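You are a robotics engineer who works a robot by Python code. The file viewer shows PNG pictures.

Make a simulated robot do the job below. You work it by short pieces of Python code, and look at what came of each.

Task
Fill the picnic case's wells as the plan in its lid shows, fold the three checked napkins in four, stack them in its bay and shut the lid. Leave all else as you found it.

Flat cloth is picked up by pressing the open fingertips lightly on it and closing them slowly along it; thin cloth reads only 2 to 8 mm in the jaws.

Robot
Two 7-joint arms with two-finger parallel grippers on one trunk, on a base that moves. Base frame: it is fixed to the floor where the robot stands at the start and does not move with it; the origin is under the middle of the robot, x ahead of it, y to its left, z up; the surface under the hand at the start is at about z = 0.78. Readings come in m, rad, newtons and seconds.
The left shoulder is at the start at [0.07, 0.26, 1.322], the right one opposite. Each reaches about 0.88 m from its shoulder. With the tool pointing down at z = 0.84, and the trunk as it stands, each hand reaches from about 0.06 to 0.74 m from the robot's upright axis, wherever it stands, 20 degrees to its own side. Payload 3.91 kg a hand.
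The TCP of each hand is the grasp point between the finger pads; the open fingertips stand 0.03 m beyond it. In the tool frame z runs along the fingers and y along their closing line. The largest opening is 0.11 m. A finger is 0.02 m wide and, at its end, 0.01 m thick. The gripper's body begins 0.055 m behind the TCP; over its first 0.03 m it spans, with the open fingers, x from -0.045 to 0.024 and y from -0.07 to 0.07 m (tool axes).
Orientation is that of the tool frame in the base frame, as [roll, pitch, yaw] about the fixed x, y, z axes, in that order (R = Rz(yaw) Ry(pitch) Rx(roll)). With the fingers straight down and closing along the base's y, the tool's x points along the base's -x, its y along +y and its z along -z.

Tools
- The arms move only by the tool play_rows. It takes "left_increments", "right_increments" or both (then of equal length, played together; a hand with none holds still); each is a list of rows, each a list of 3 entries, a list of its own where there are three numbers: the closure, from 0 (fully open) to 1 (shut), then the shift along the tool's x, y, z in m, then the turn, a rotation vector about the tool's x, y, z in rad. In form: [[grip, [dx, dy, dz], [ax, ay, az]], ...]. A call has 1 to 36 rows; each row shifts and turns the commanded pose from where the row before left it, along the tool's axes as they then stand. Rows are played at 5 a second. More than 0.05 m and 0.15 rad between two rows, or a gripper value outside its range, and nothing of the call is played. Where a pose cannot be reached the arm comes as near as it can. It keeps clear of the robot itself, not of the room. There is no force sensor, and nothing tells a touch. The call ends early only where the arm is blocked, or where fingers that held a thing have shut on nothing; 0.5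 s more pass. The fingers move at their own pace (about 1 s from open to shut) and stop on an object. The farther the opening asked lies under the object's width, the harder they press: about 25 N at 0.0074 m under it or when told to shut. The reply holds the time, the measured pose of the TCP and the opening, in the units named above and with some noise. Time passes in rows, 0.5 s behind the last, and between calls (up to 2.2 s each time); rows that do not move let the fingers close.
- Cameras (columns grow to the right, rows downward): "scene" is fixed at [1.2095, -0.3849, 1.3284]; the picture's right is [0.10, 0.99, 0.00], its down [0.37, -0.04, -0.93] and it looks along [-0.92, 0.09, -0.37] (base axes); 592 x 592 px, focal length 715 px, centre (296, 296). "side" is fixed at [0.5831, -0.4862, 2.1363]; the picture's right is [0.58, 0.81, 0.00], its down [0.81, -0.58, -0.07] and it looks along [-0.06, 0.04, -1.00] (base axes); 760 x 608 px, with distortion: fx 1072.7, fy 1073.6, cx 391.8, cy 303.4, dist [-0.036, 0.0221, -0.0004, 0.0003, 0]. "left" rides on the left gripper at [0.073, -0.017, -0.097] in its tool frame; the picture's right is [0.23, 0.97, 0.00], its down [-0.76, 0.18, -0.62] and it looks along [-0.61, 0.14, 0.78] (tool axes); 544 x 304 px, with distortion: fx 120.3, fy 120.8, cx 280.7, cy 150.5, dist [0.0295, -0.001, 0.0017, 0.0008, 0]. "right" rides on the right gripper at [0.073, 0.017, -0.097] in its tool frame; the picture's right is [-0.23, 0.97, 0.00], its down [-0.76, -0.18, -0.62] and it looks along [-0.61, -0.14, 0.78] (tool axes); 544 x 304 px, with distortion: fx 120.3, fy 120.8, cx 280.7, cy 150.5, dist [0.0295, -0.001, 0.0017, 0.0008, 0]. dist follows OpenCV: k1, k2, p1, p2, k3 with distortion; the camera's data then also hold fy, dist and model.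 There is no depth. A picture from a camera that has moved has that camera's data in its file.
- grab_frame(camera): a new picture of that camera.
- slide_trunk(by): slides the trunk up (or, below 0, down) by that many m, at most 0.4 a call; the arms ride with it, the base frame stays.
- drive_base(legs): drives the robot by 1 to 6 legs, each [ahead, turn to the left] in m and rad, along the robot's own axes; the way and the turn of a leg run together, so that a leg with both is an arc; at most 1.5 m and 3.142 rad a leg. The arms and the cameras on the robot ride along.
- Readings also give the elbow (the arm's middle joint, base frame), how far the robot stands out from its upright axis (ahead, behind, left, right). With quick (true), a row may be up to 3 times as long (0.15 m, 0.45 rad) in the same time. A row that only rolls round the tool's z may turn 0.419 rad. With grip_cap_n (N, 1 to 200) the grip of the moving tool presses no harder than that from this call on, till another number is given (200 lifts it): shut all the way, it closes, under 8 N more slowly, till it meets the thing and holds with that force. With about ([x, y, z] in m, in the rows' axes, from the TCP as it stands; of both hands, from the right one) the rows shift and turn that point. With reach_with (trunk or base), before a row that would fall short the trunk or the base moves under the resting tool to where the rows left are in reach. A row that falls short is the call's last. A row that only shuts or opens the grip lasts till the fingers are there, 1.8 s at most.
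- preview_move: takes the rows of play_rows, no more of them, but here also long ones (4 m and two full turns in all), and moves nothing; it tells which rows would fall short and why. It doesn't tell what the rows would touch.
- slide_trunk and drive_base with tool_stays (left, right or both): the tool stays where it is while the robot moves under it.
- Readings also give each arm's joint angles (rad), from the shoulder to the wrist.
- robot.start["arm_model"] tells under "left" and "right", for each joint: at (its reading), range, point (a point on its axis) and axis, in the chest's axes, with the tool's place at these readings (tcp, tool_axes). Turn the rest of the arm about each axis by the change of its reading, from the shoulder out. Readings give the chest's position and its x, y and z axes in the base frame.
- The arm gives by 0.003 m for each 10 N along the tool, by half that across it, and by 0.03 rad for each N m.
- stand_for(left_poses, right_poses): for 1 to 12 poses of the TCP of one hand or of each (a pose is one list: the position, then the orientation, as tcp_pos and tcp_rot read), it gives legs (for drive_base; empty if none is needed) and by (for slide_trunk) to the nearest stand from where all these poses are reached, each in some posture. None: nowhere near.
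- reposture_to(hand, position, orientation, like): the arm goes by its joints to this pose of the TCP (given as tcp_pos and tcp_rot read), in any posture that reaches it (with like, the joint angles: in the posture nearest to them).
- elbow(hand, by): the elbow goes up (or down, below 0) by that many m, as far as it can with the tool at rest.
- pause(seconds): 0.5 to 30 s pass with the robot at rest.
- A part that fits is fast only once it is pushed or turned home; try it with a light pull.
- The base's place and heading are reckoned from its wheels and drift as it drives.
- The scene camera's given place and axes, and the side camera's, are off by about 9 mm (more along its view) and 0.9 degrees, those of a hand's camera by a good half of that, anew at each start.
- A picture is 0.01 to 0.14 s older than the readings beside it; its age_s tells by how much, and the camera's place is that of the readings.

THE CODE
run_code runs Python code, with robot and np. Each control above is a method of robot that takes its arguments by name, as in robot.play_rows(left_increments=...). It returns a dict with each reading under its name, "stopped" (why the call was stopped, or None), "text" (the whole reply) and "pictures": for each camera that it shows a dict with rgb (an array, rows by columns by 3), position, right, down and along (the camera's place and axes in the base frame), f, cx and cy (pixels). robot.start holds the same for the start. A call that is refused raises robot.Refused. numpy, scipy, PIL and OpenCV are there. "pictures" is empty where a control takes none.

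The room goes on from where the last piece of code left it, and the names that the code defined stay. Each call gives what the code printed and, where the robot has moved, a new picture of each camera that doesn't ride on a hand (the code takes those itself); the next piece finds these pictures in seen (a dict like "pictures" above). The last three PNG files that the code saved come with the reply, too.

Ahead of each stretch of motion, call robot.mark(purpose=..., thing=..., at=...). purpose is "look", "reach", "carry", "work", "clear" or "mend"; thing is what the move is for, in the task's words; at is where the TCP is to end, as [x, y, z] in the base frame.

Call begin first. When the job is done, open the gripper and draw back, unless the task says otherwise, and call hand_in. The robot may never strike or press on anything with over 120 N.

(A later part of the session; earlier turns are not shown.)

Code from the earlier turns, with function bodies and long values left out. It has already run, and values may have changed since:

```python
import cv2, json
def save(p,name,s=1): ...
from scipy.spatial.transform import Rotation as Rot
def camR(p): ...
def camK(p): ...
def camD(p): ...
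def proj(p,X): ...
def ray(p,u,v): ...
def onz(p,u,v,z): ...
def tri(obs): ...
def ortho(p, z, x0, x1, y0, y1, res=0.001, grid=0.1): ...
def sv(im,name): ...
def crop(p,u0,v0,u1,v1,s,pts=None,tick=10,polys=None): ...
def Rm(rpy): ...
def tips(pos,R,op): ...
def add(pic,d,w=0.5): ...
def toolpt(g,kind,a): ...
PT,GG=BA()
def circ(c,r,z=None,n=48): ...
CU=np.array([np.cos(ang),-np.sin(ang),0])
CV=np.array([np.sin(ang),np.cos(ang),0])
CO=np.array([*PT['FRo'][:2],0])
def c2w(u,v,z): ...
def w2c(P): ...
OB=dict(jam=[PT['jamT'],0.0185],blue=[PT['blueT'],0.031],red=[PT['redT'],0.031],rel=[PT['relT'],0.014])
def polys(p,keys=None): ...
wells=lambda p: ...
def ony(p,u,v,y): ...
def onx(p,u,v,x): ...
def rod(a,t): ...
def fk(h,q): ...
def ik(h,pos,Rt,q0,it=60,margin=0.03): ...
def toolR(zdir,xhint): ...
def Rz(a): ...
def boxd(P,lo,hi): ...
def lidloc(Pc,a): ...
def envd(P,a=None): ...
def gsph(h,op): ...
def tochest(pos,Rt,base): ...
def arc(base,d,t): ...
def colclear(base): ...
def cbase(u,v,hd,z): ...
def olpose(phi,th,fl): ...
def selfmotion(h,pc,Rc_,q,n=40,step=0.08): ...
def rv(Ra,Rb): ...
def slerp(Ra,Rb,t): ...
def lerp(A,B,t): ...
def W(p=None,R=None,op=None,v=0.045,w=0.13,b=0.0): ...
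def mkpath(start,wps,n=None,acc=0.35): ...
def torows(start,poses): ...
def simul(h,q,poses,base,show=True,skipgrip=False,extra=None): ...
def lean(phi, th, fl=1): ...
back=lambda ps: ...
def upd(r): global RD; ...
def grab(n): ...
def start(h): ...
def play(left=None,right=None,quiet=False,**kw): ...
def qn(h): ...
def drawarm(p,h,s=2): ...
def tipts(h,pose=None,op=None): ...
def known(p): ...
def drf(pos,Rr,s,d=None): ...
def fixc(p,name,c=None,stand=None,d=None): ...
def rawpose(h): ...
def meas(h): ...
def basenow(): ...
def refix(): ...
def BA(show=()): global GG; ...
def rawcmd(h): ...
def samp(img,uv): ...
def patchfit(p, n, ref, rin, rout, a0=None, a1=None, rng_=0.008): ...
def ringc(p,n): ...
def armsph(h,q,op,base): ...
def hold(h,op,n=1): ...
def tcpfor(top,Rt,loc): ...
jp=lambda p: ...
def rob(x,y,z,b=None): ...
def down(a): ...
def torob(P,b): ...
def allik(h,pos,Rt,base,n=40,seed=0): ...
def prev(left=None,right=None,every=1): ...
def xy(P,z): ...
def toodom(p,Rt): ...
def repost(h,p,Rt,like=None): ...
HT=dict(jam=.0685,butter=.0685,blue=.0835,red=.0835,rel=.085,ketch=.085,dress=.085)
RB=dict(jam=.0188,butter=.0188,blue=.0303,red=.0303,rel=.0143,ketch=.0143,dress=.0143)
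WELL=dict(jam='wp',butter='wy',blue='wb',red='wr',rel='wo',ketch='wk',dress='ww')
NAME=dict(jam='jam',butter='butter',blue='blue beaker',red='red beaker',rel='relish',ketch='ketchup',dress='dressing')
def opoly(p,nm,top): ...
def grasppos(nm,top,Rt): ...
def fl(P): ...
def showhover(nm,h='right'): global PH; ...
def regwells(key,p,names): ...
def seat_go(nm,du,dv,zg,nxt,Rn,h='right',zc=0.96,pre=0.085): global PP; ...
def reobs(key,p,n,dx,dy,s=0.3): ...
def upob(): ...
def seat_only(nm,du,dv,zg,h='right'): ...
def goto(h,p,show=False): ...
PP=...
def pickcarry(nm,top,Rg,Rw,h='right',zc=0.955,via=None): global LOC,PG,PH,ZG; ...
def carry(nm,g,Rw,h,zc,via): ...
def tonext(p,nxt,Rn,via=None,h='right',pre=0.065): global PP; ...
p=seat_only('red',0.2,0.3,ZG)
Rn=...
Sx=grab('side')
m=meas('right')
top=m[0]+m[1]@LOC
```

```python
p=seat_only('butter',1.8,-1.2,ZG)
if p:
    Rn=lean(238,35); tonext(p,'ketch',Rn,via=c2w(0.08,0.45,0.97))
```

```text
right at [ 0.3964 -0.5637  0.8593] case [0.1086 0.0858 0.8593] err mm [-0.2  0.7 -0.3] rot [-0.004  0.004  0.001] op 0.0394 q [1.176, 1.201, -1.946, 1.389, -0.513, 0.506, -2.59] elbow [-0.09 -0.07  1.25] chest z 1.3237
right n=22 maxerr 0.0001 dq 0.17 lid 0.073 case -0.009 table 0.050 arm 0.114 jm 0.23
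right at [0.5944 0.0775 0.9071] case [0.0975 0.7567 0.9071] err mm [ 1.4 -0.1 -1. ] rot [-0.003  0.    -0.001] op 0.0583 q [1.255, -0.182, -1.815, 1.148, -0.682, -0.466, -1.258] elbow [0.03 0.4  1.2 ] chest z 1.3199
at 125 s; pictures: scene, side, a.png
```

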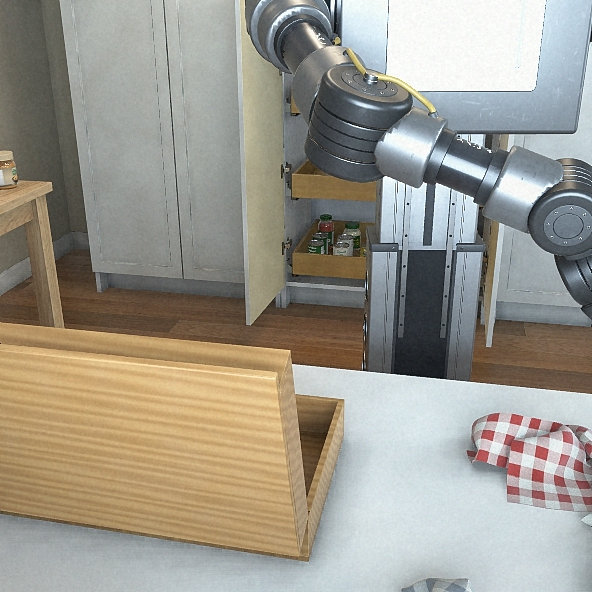

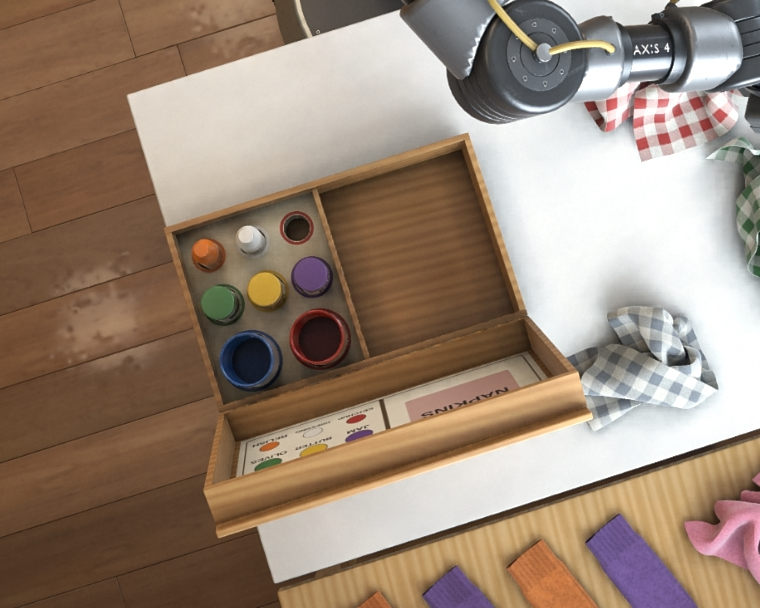

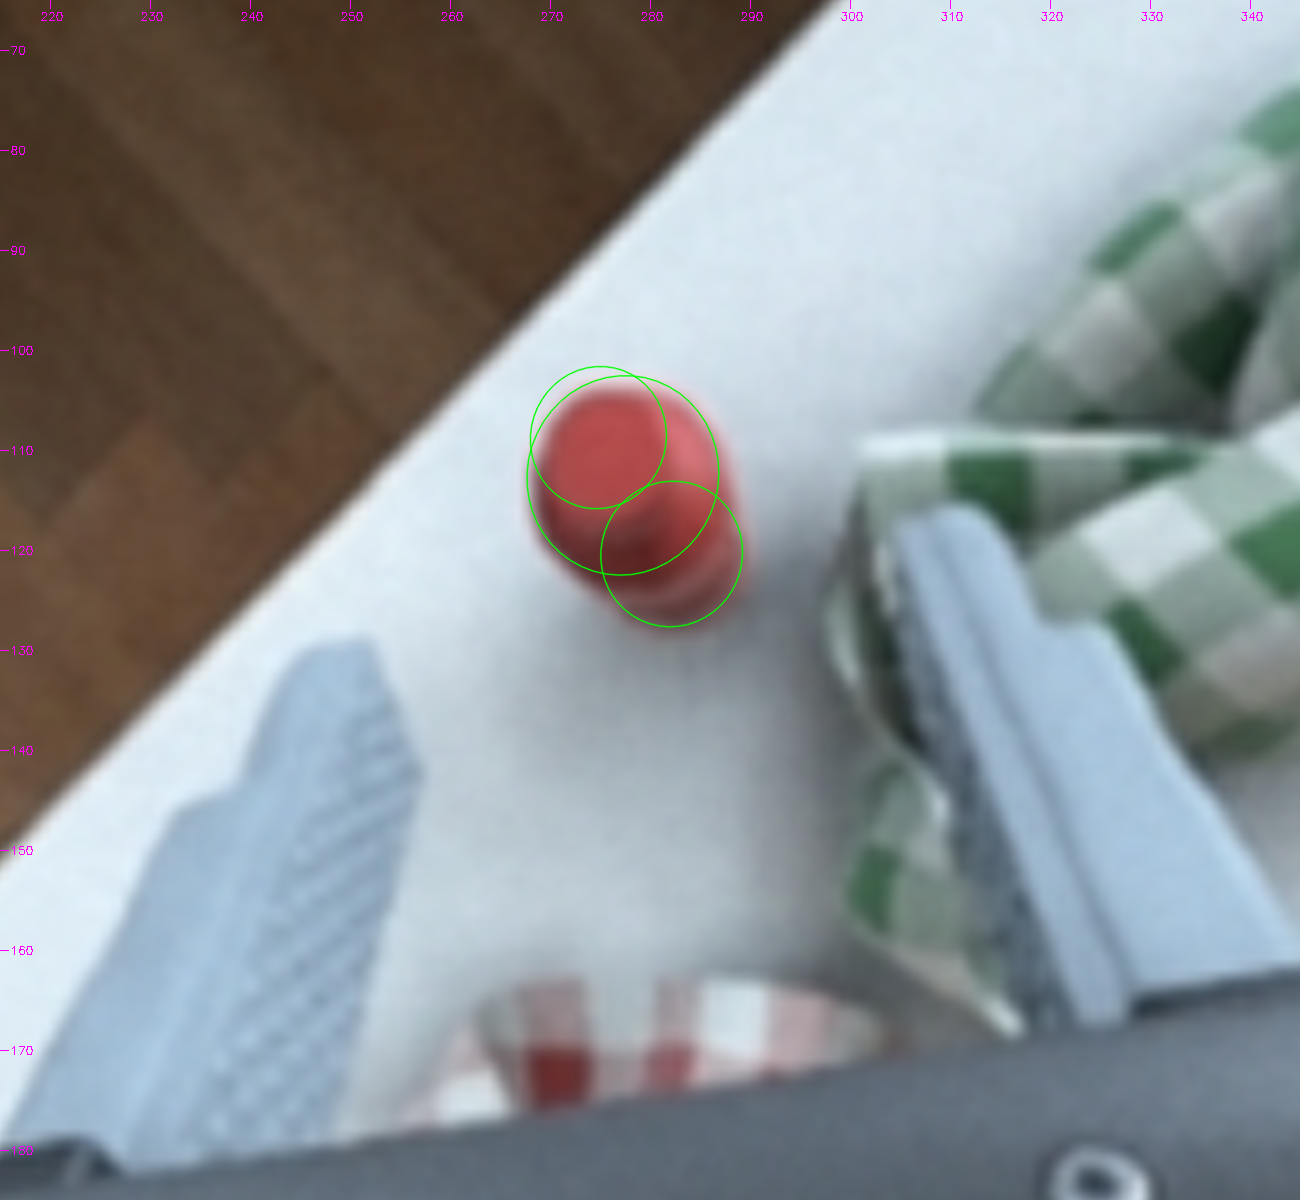

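```python
t0_=OB['ketch'][0]; mid=xy(t0_,t0_[2]-0.0205); mid2=onz(PP,*(proj(PP,mid)+[1.0,1.1]),mid[2]); top=xy(mid2,t0_[2]); print(top-t0_)
PK=PP
pickcarry('ketch',top,Rn,lean(266,35),zc=0.96)
Sx=grab('side'); m=meas('right'); top=m[0]+m[1]@LOC
sv(crop(Sx,240,170,360,290,8,polys=opoly(Sx,'ketch',top)+wells(Sx),pts=proj(Sx,tipts('right'))),'b.png')
```

```text
[-0.00069399 -0.00208731  0.        ]
right at [0.6227 0.0996 0.8536] case [0.1175 0.7865 0.8536] err mm [ 1.8  0.2 -1.2] rot [-0.002 -0.002 -0.003] op 0.0287 q [1.147, -0.344, -1.892, 0.721, -0.553, -0.276, -1.422] elbow [-0.02  0.45  1.17] chest z 1.3198
right n=21 maxerr 0.0001 dq 0.22 lid 0.147 case 0.029 table 0.060 arm 0.157 jm 0.08
right at [ 0.352  -0.4884  0.8954] case [0.043  0.1434 0.8954] err mm [-0.3 -0.1 -1.6] rot [-0.005 -0.002  0.004] op 0.0287 q [1.283, 1.342, -2.016, 1.82, -0.492, 0.251, -2.459] elbow [-0.12 -0.1   1.27] chest z 1.3187
top-well u,v mm [-0.2 -0.2 90.6]
at 132 s; pictures: scene, side, a.png, b.png
```

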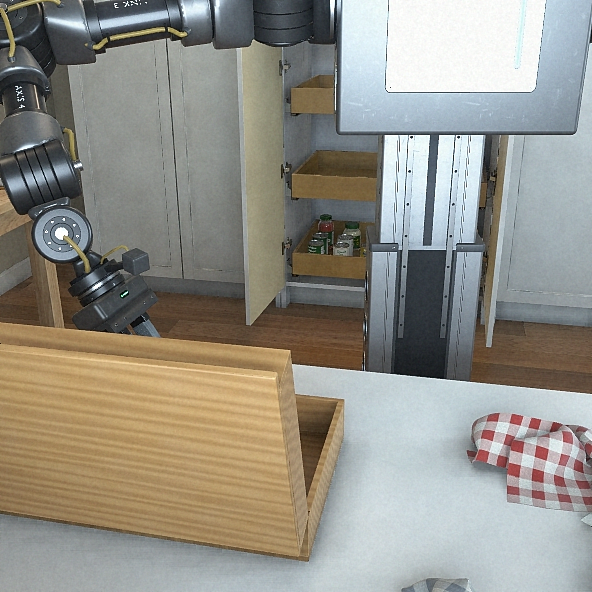

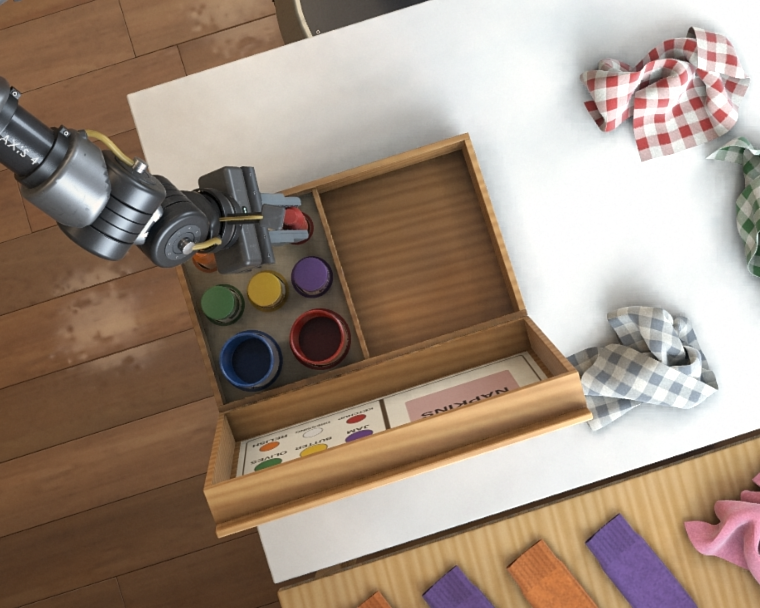

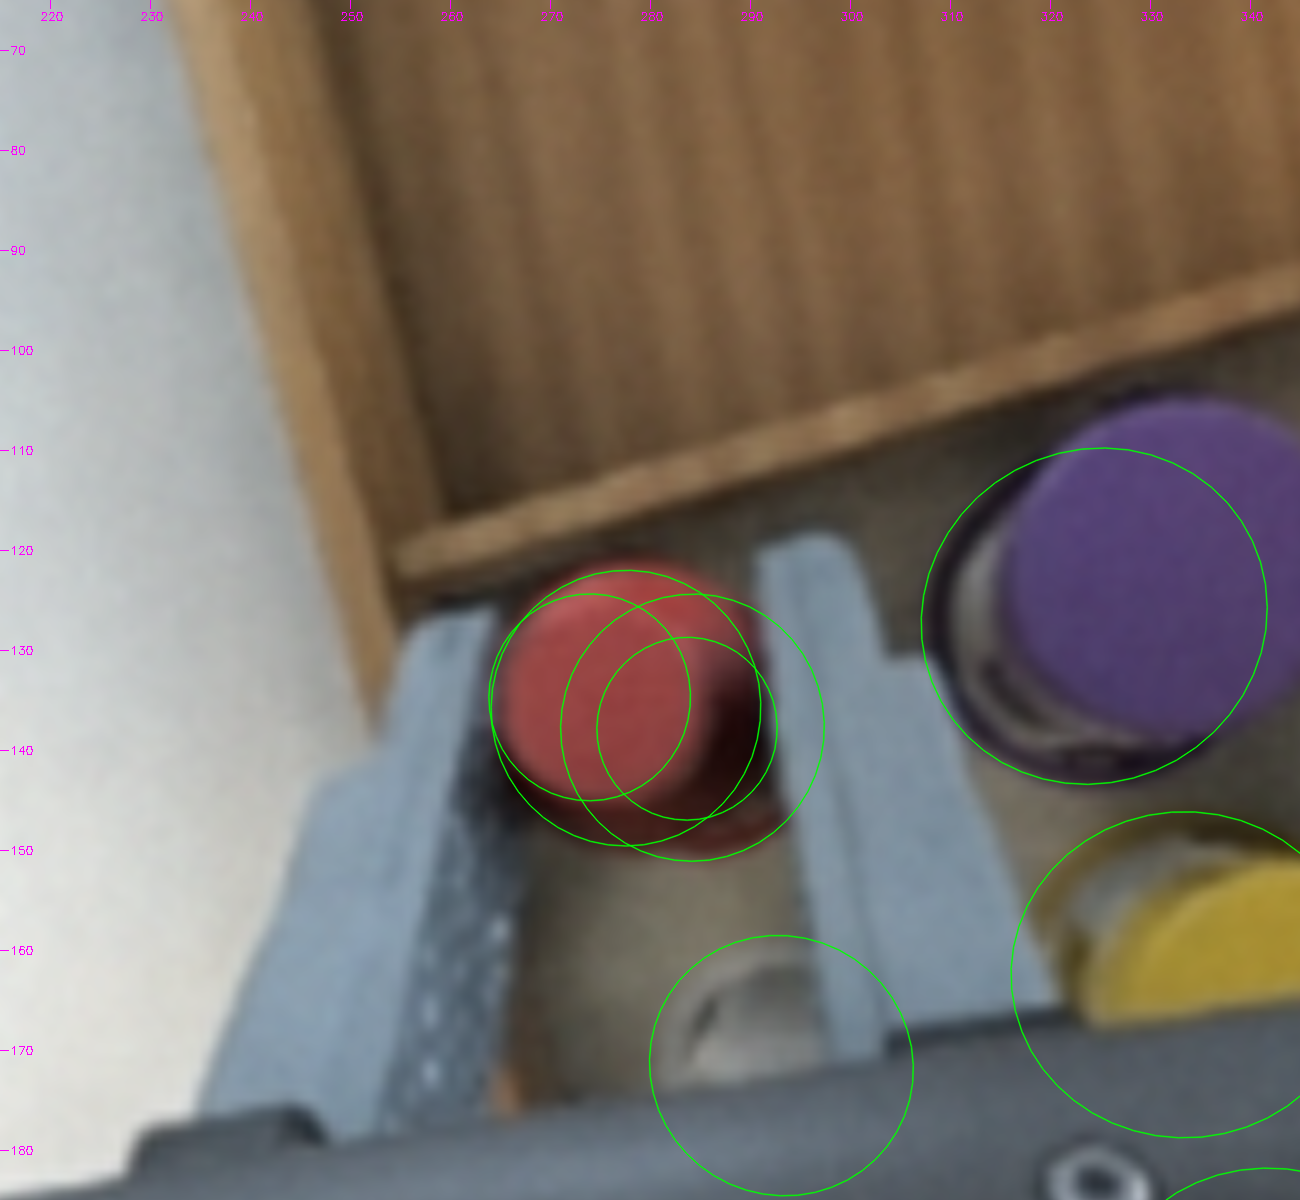

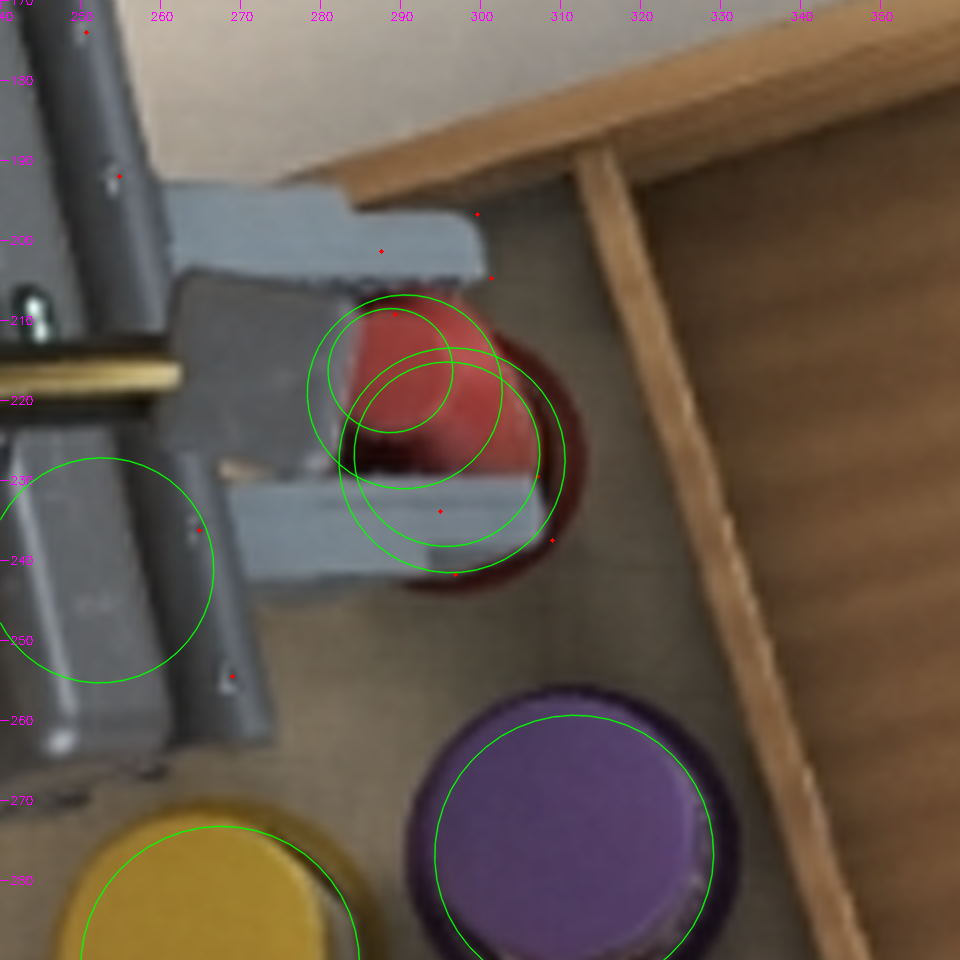

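```python
prel=seat_only('ketch',0.2,0.1,ZG)
def orthoc(p,z,u0,u1,v0,v1,res=0.0005,grid=0.05,pts=None):
    us=np.arange(u1,u0,-res); vs=np.arange(v1,v0,-res); U,V=np.meshgrid(us,vs,indexing='ij')
    P=CO+U[...,None]*CU+V[...,None]*CV+[0,0,z]; uv=proj(p,P).astype(np.float32)
    im=cv2.remap(p['rgb'].astype(np.uint8),uv[...,0],uv[...,1],cv2.INTER_CUBIC)
    if grid:
        ov=im.copy()
        for g in np.arange(np.ceil(u0/grid)*grid,u1,grid):
            r=int(round((u1-g)/res)); cv2.line(ov,(0,r),(im.shape[1],r),(0,255,255),1)
            for I in(im,ov): cv2.putText(I,'%.2f'%g,(2,r-2),0,0.45,(255,0,255),1)
        for g in np.arange(np.ceil(v0/grid)*grid,v1,grid):
            c=int(round((v1-g)/res)); cv2.line(ov,(c,0),(c,im.shape[0]),(0,255,255),1)
            for I in(im,ov): cv2.putText(I,'%.2f'%g,(c+2,12),0,0.45,(255,0,255),1)
        im=cv2.addWeighted(im,0.7,ov,0.3,0)
    if pts is not None:
        for q in pts: cv2.circle(im,(int(round((v1-q[1])/res)),int(round((u1-q[0])/res))),4,(255,0,255),1)
    return im
Sx=grab('side'); Cx=grab('scene'); Lx=grab('left')
sv(orthoc(Sx,0.785,-0.2,0.47,0.2,0.87),'a.png')
sv(np.hstack([crop(Sx,570,15,760,175,5),crop(Cx,455,385,592,545,5)]),'b.png')
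save(Lx,'c.png',2.5)
```

```text
right at [ 0.353  -0.4874  0.8617] case [0.0437 0.1447 0.8617] err mm [ 0.5  0.8 -0.2] rot [-0.005  0.     0.004] op 0.0287 q [1.196, 1.281, -2.028, 1.74, -0.401, 0.262, -2.48] elbow [-0.11 -0.09  1.26] chest z 1.3187
at 133 s; pictures: scene, side, a.png, b.png, c.png
```

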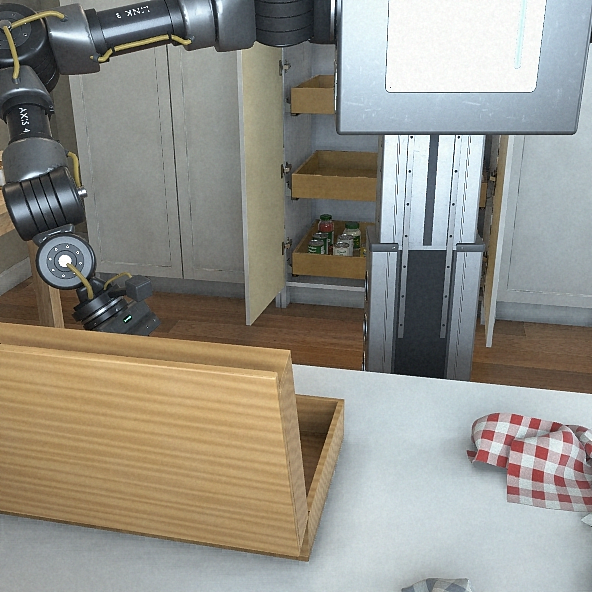

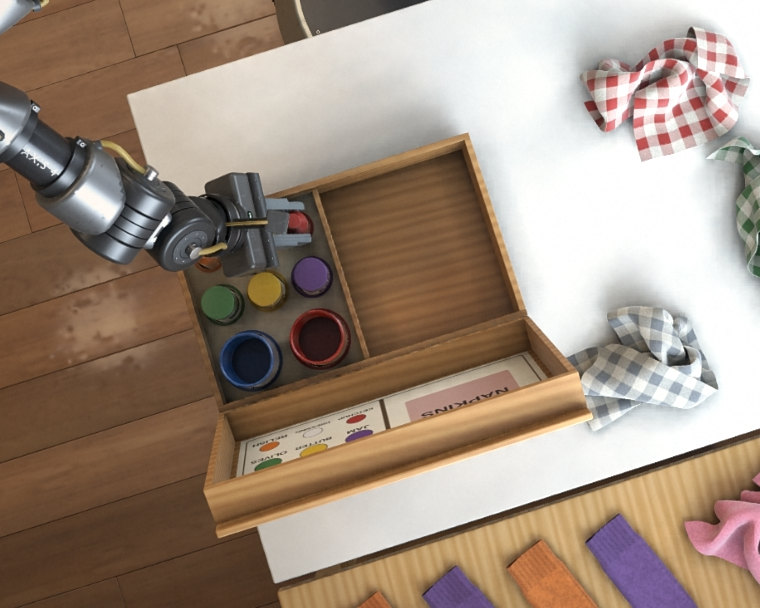

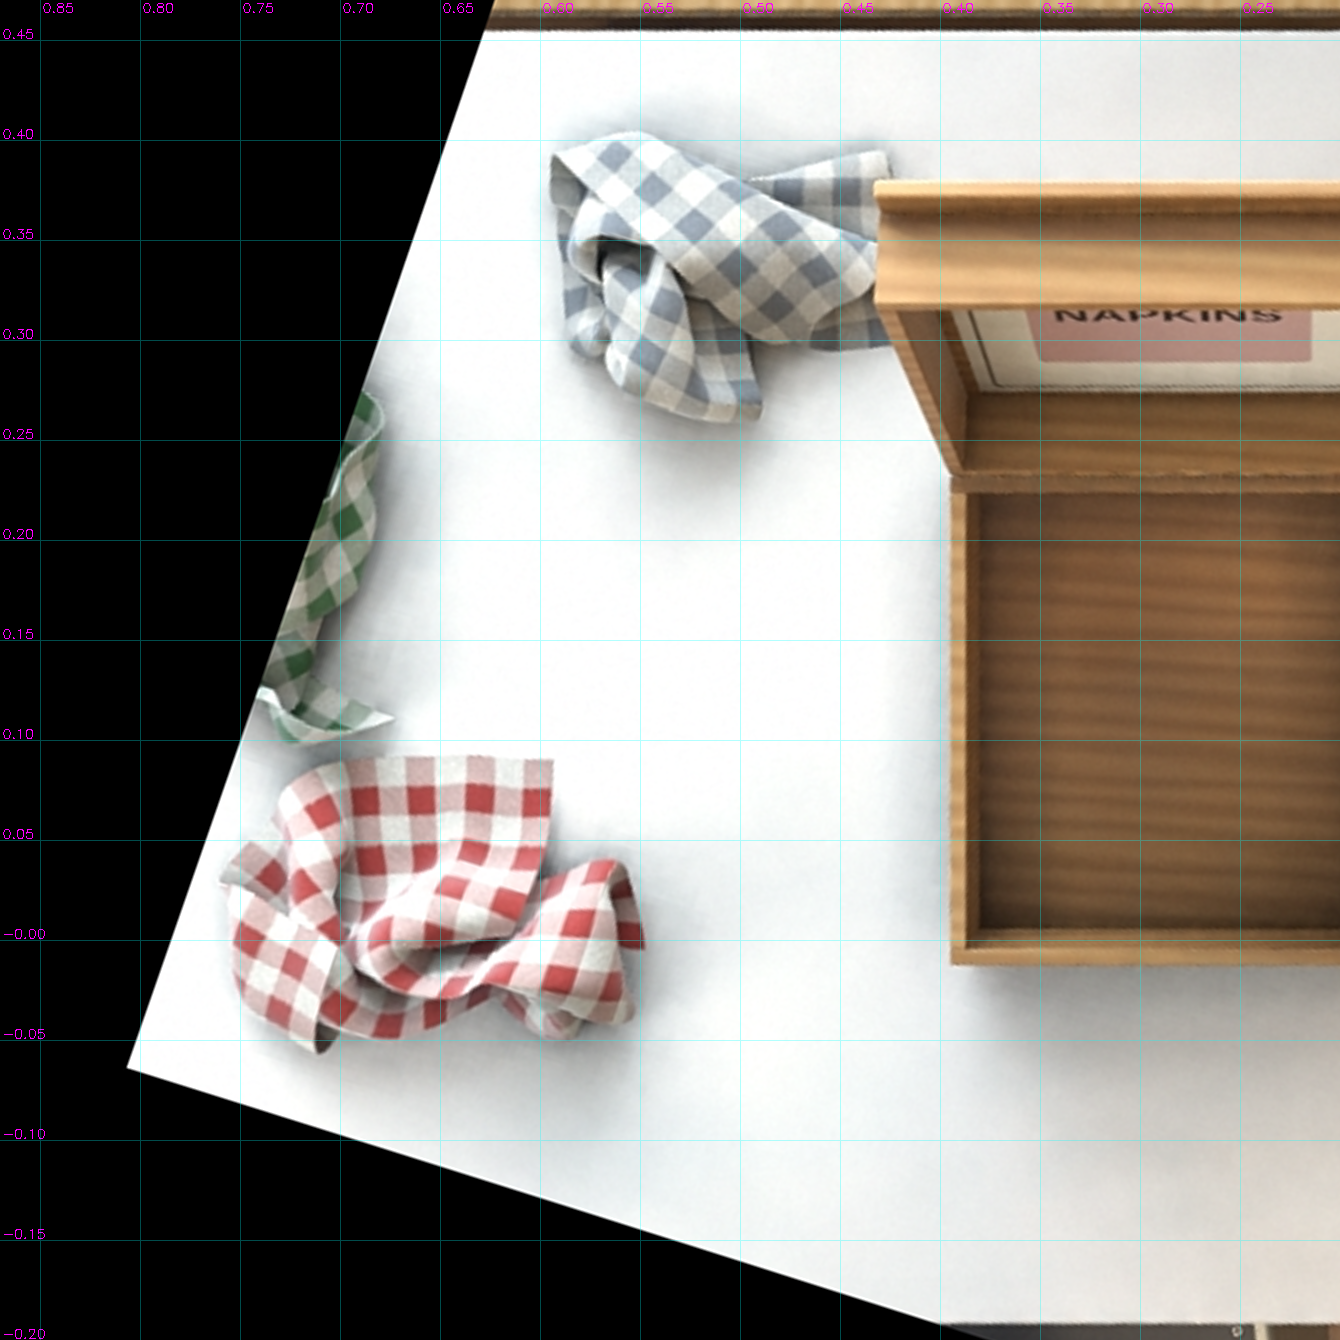

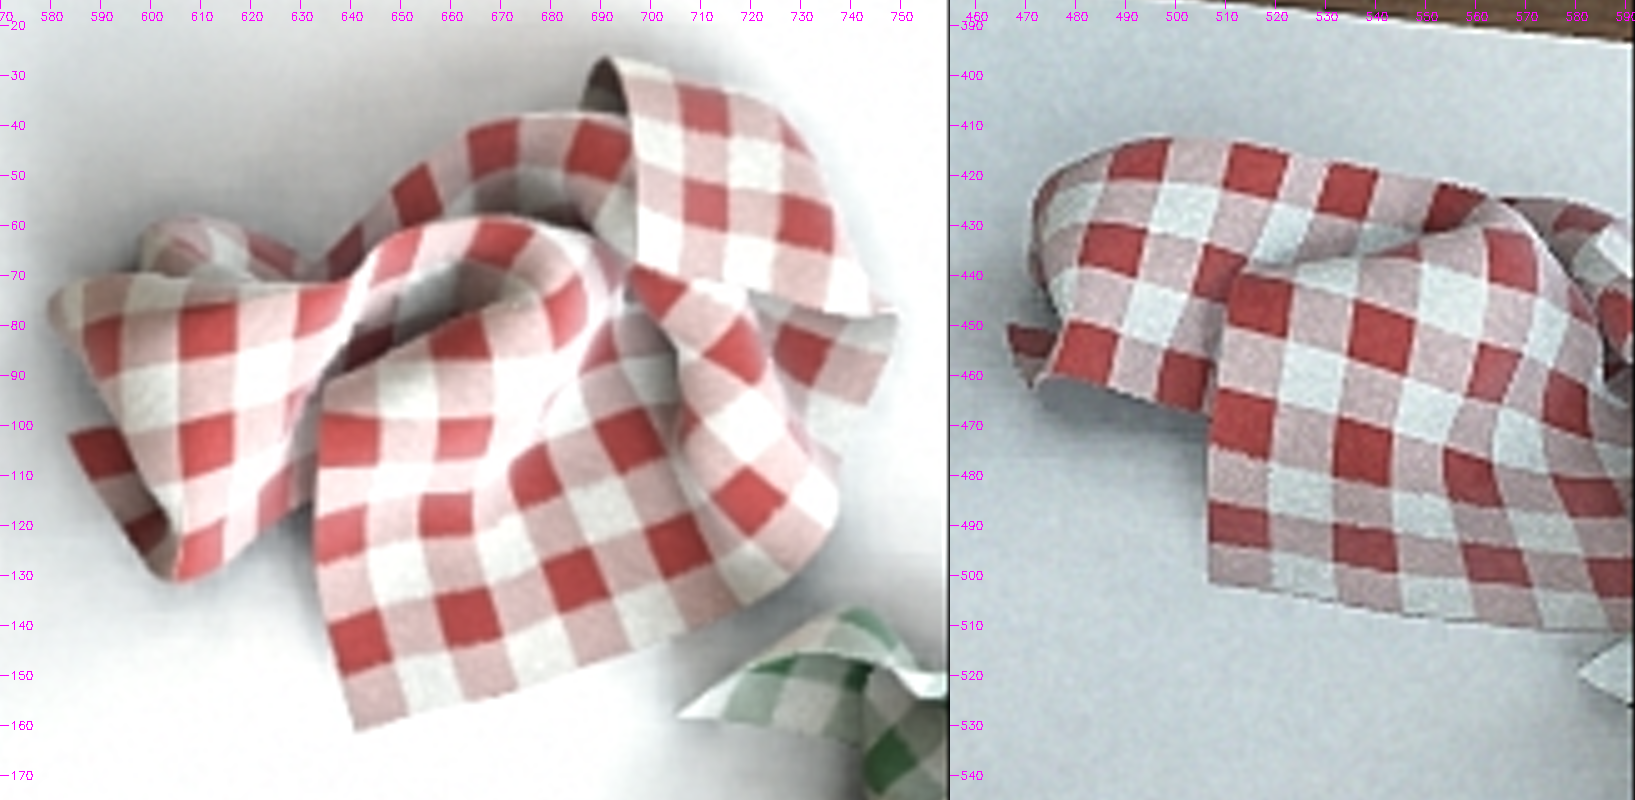

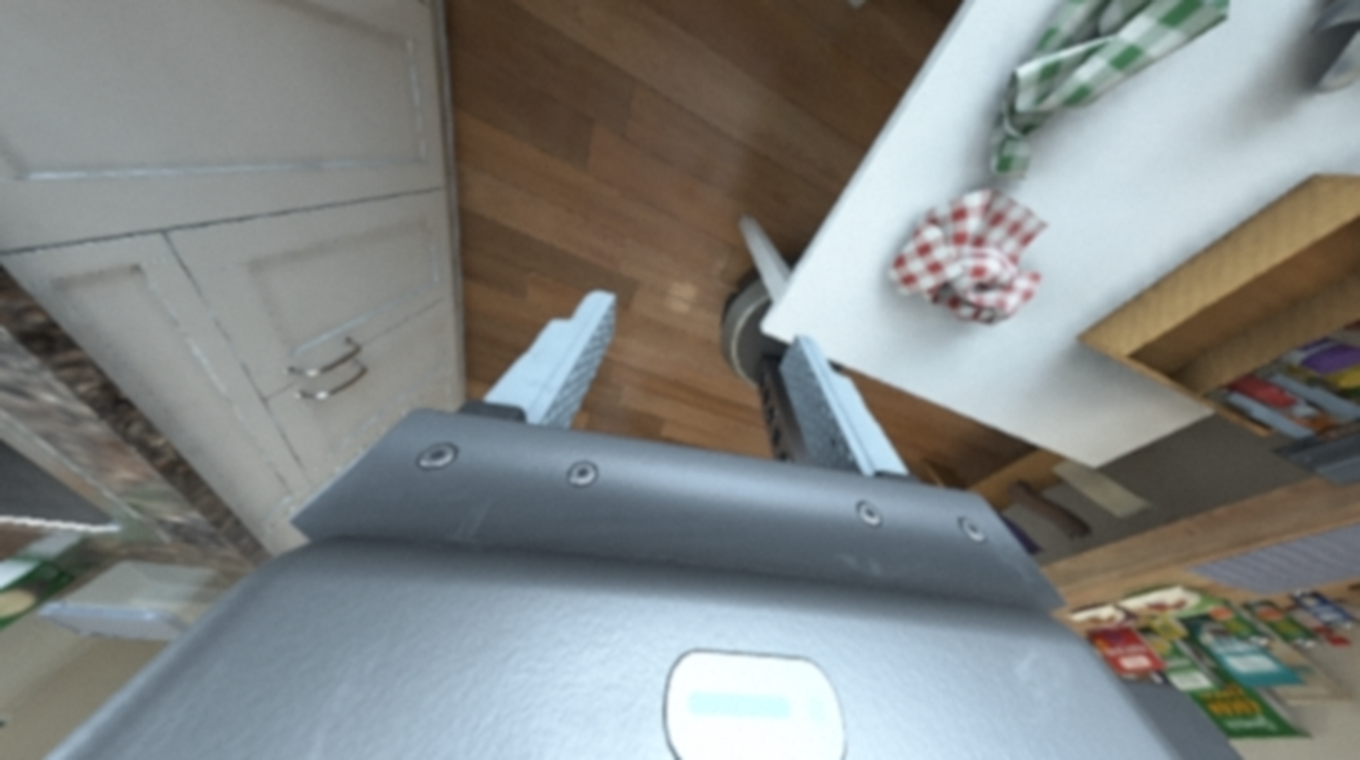

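```python
def cam(a,tilt=0,ax=None):
    # fingers down, camera toward case azimuth a (deg)
    return lean(a,0,-1)
A=c2w(0.078,0.619,0.78)
pr=prel+mkpath(prel[-1],[W(prel[-1][0]+[0,0,0.04],v=0.025),W(xy(prel[-1][0],0.96),b=0.04),W(c2w(0.0,0.36,0.96),cam(-30),0.05)])
pl=mkpath(start('left'),[W(xy(A,0.88),cam(0),0.04)],n=len(pr)-4)
simul('right',qn('right'),pr,basenow(),show=False); simul('left',qn('left'),pl,basenow(),show=False)
n=max(len(pl),len(pr)); pl=[start('left')]*(n-len(pl))+pl
t=prev(left=pl,right=pr); print(t)
if 'every' in t:
    robot.mark(purpose='reach',thing='red napkin',at=fl(xy(A,0.808)))
    play(left=pl,right=pr); Lx=grab('left')
    sv(orthoc(Lx,0.781,-0.08,0.2,0.48,0.78,res=0.0003,pts=[(0.0904,0.5961),(-0.004,0.55)]),'a.png'); save(Lx,'b.png',2.5)
```

```text
right n=22 maxerr 0.0001 dq 0.25 lid 0.136 case -0.006 table 0.053 arm 0.122 jm 0.17
left n=18 maxerr 0.0000 dq 0.09 lid 0.227 case 0.189 table 0.069 arm 0.240 jm 0.08
every row is in reach
left at [ 0.5336 -0.0477  0.8793] case [0.0786 0.6188 0.8793] err mm [ 0.5 -0.4 -0.7] rot [ 0.004 -0.005 -0.006] op 0.0412 q [1.478, -0.01, -2.126, 1.363, -1.014, 0.021, -0.351] elbow [-0.02  0.79  1.27] chest z 1.321
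right at [ 0.3792 -0.2684  0.9592] case [0.0005 0.361  0.9592] err mm [ 0.8  0.8 -0.8] rot [-0.002  0.004  0.005] op 0.0496 q [1.546, 0.49, -1.957, 2.213, -1.265, -0.253, 0.84] elbow [0.07 0.15 1.3 ] chest z 1.321
at 138 s; pictures: scene, side, a.png, b.png
```

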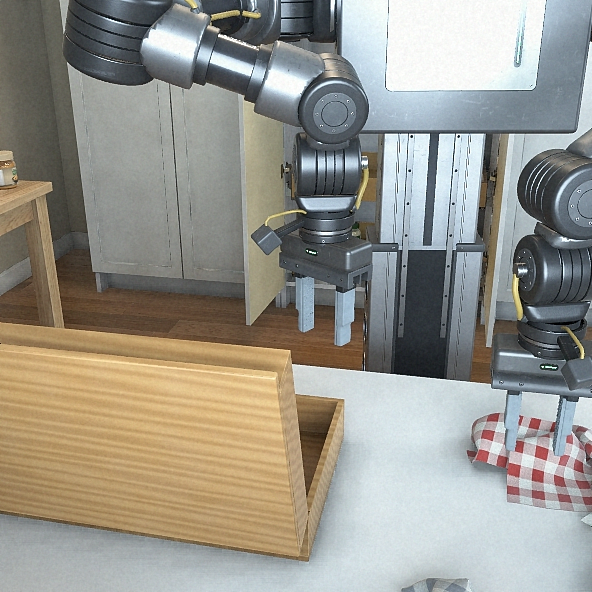

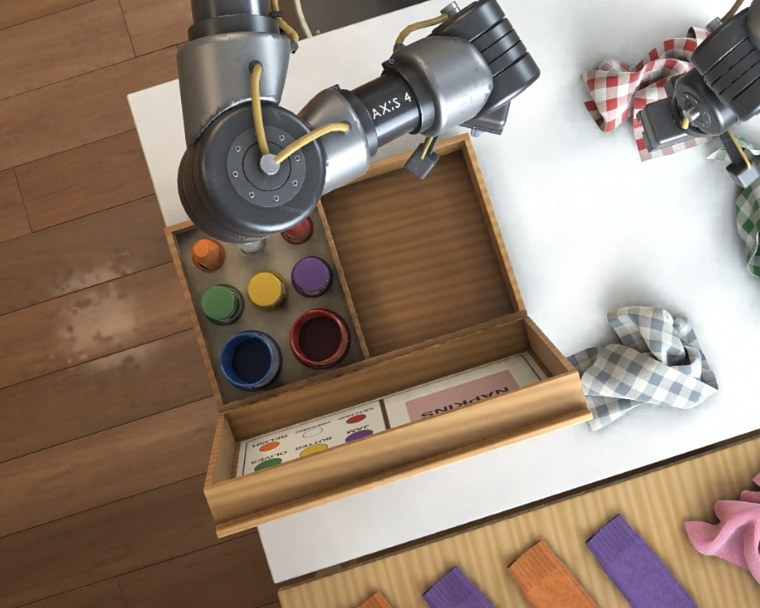

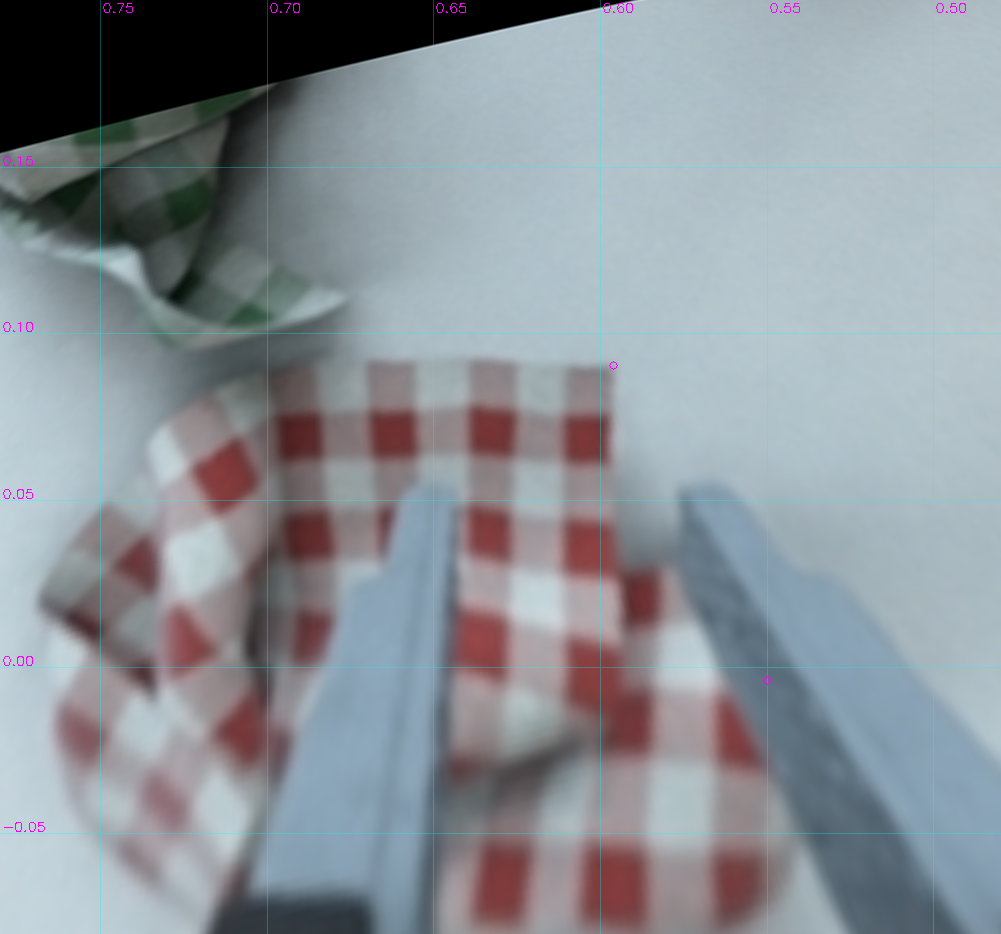

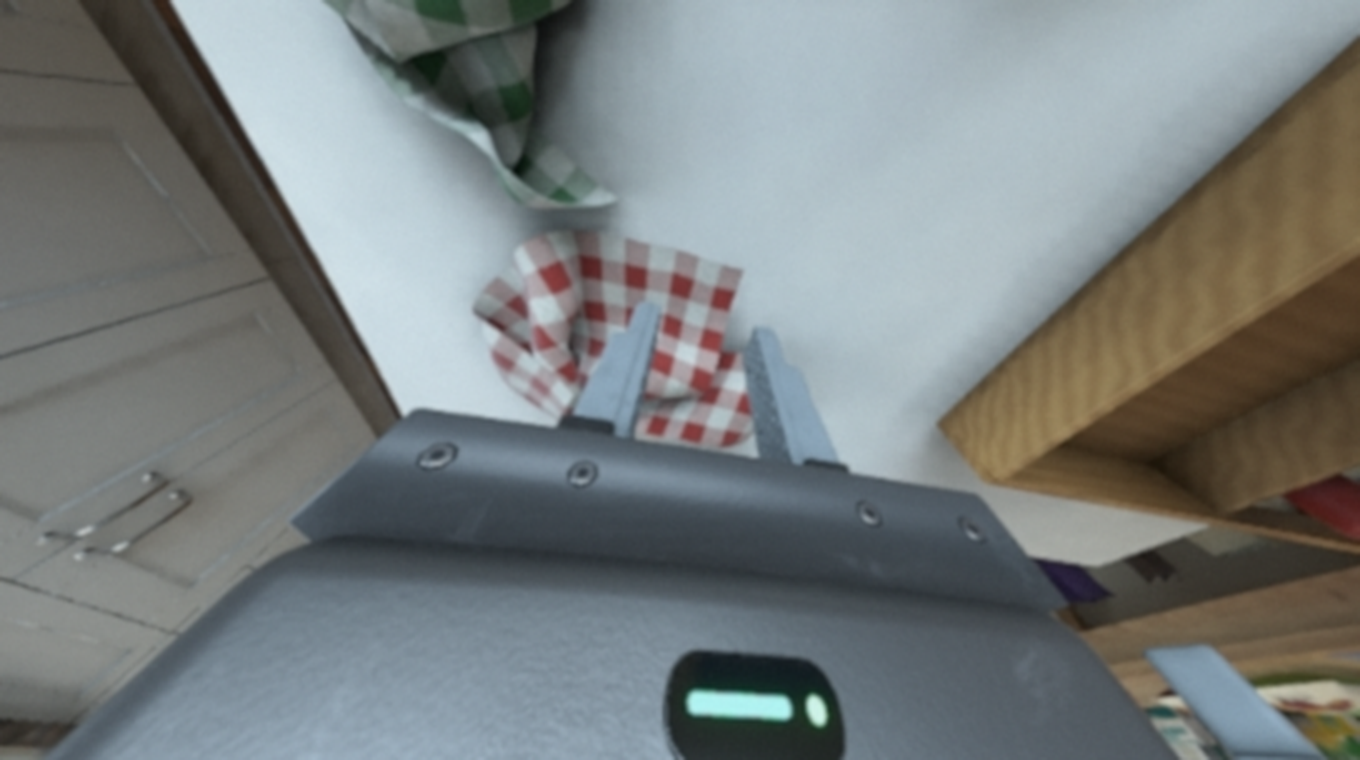

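```python
A=c2w(0.079,0.624,0.78)
play(left=mkpath(start('left'),[W(xy(A,0.82),v=0.03),W(xy(A,0.8085),v=0.006)]))
Lx=grab('left'); Cx=grab('scene')
sv(np.hstack([crop(Lx,225,95,335,185,7),crop(Cx,480,440,592,530,7)]),'a.png')
```

```text
left at [ 0.5354 -0.0435  0.8112] case [0.079  0.6233 0.8112] err mm [-0.2 -0.6  2.7] rot [0.002 0.003 0.001] op 0.0389 q [1.342, -0.045, -2.19, 1.185, -0.925, -0.002, -0.461] elbow [-0.03  0.77  1.22] chest z 1.3211
at 140 s; pictures: scene, side, a.png
```

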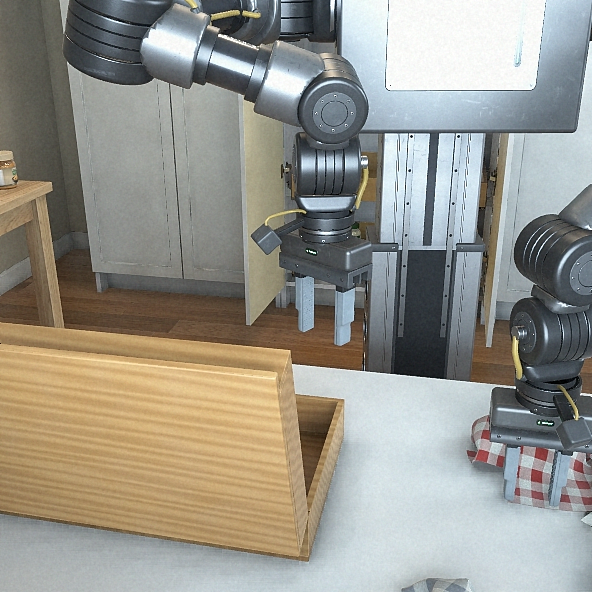

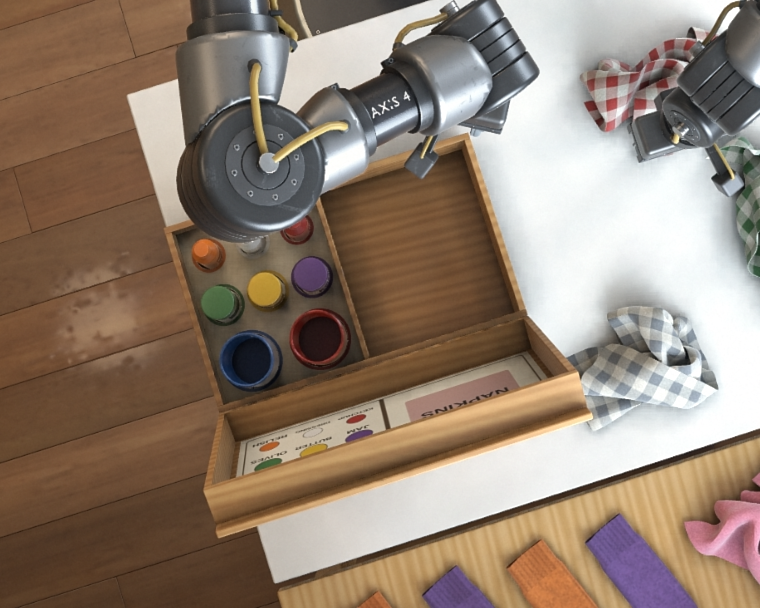

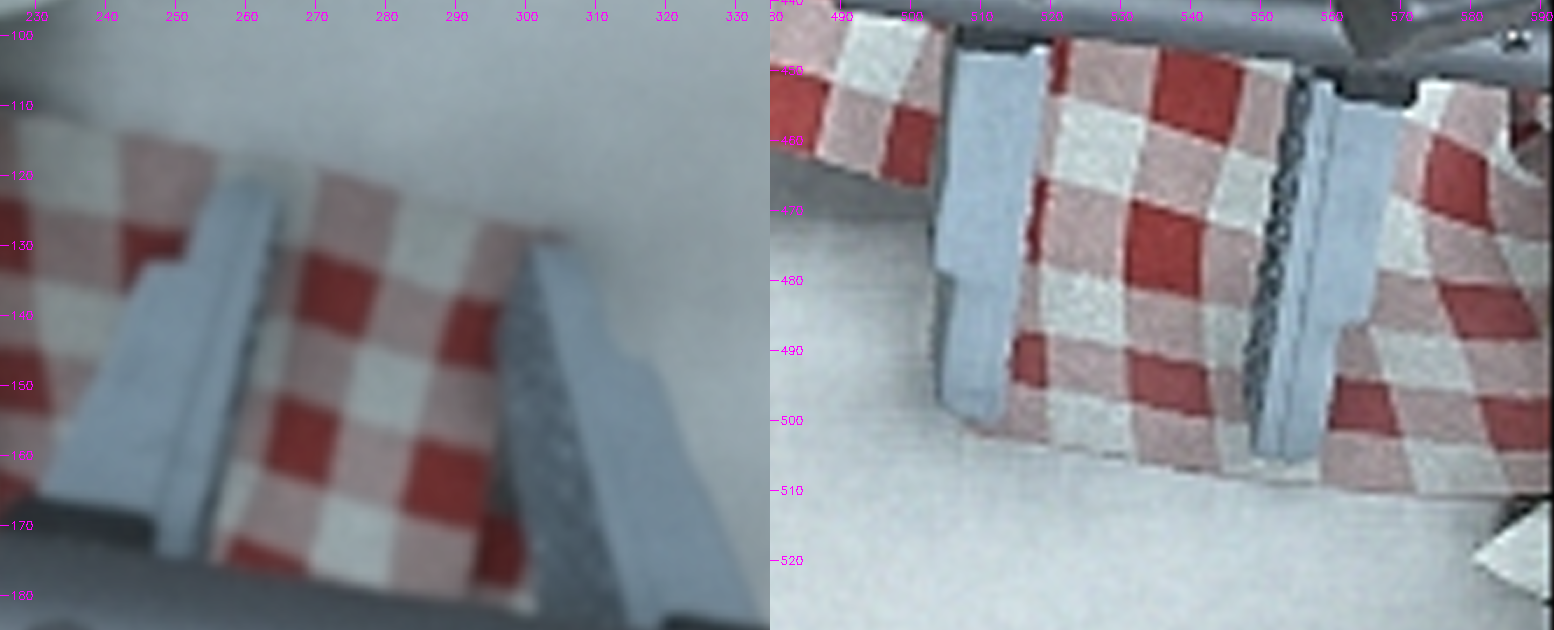

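```python
def closing(s,z=None,n=None):
    p=s[0] if z is None else xy(s[0],z); ops=list(np.arange(s[2]-0.0065,0.011,-0.0065))
    return [(p,s[1],float(o)) for o in ops]+[(p,s[1],0.0),(p,s[1],0.0)]
play(left=closing(start('left'),0.8095))
Lx=grab('left'); Cx=grab('scene')
sv(np.hstack([crop(Lx,225,95,335,185,7),crop(Cx,480,440,592,530,7)]),'a.png')
```

```text
left at [ 0.5358 -0.0431  0.8113] case [0.0793 0.6238 0.8113] err mm [ 0.2 -0.2  1.8] rot [0.004 0.005 0.001] op 0.0055 q [1.342, -0.045, -2.19, 1.187, -0.927, -0.005, -0.459] elbow [-0.03  0.77  1.22] chest z 1.321
at 147 s; pictures: scene, side, a.png
```

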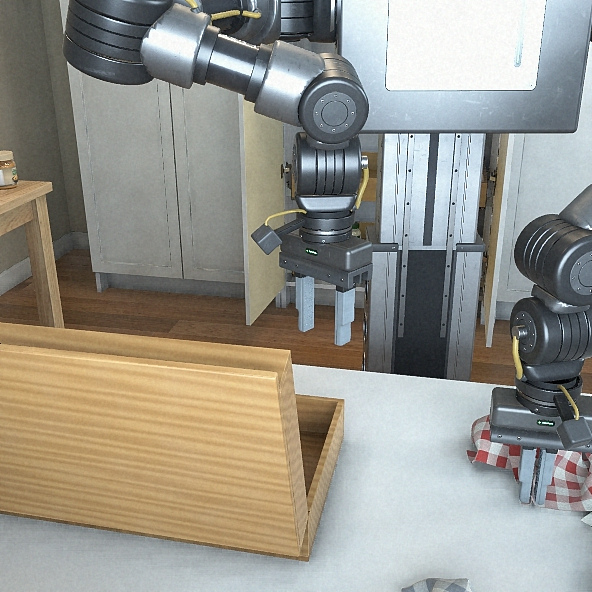

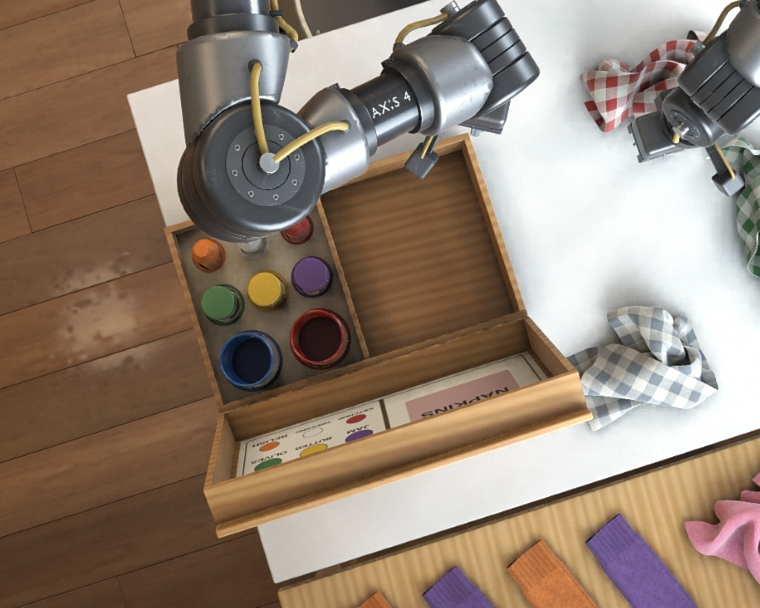

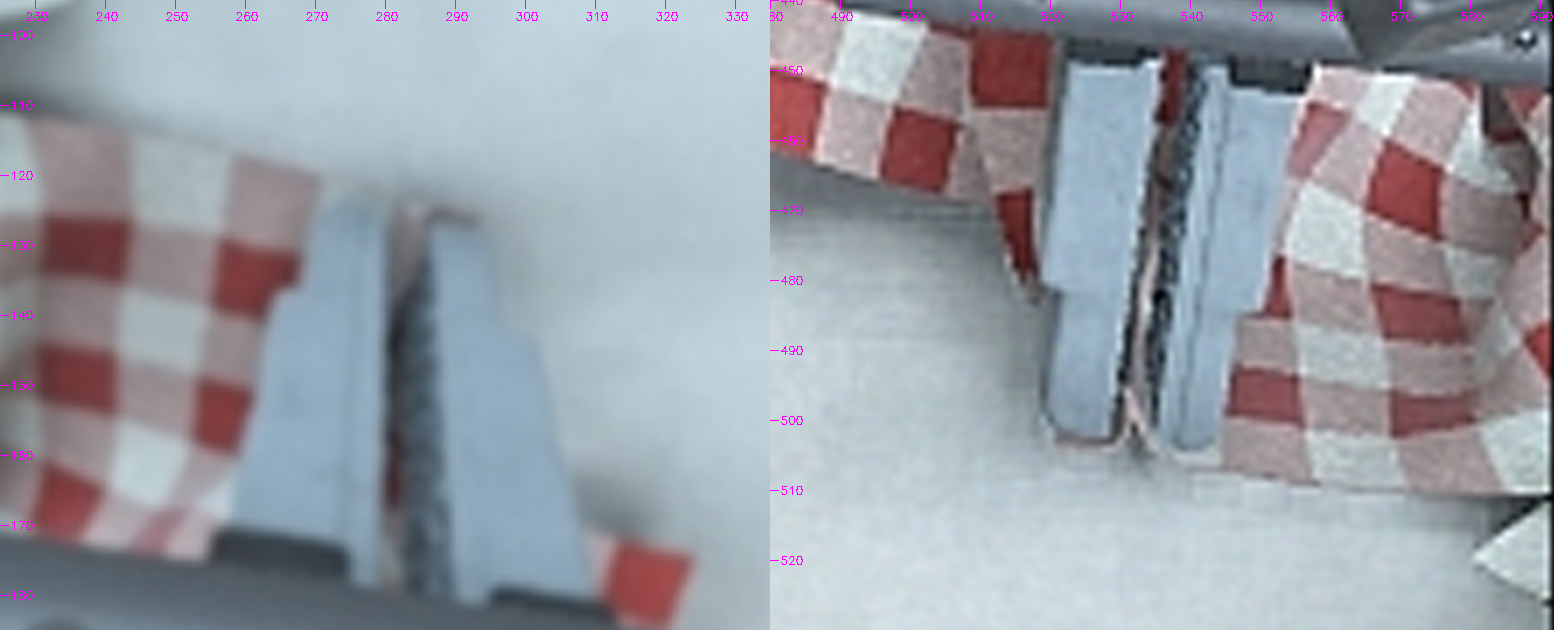

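```python
robot.mark(purpose='work',thing='red napkin',at=fl(c2w(0.03,0.70,1.0)))
goto('left',mkpath(start('left'),[W(c2w(0.07,0.635,0.87),b=0.03,v=0.03),W(c2w(0.03,0.70,1.0),cam(60),v=0.03)]))
def look(u0=-0.15,u1=0.27,v0=0.4,v1=0.82,hands=('right','left')):
    global Sx,Cx,Lx,Rx
    Sx=grab('side'); Cx=grab('scene'); Lx=grab('left'); Rx=grab('right')
    sv(np.hstack([crop(Sx,520,0,760,260,3.6,tick=20),crop(Cx,392,280,592,540,3.6,tick=20)]),'a.png')
    sv(np.vstack([crop(Lx,70,0,490,215,3.2,tick=20),crop(Rx,70,0,490,215,3.2,tick=20)]),'b.png')
look()
```

```text
left n=12 maxerr 0.0002 dq 0.14 lid 0.221 case 0.173 table 0.012 arm 0.183 jm 0.18
left at [0.5135 0.0443 1.0001] case [0.0309 0.7    1.0001] err mm [ 0.8 -0.2  0.1] rot [ 0.004 -0.003 -0.001] op 0.002 q [1.682, 0.307, -1.95, 1.854, -1.211, 0.012, 0.815] elbow [-0.05  0.9   1.35] chest z 1.32
at 150 s; pictures: scene, side, a.png, b.png
```

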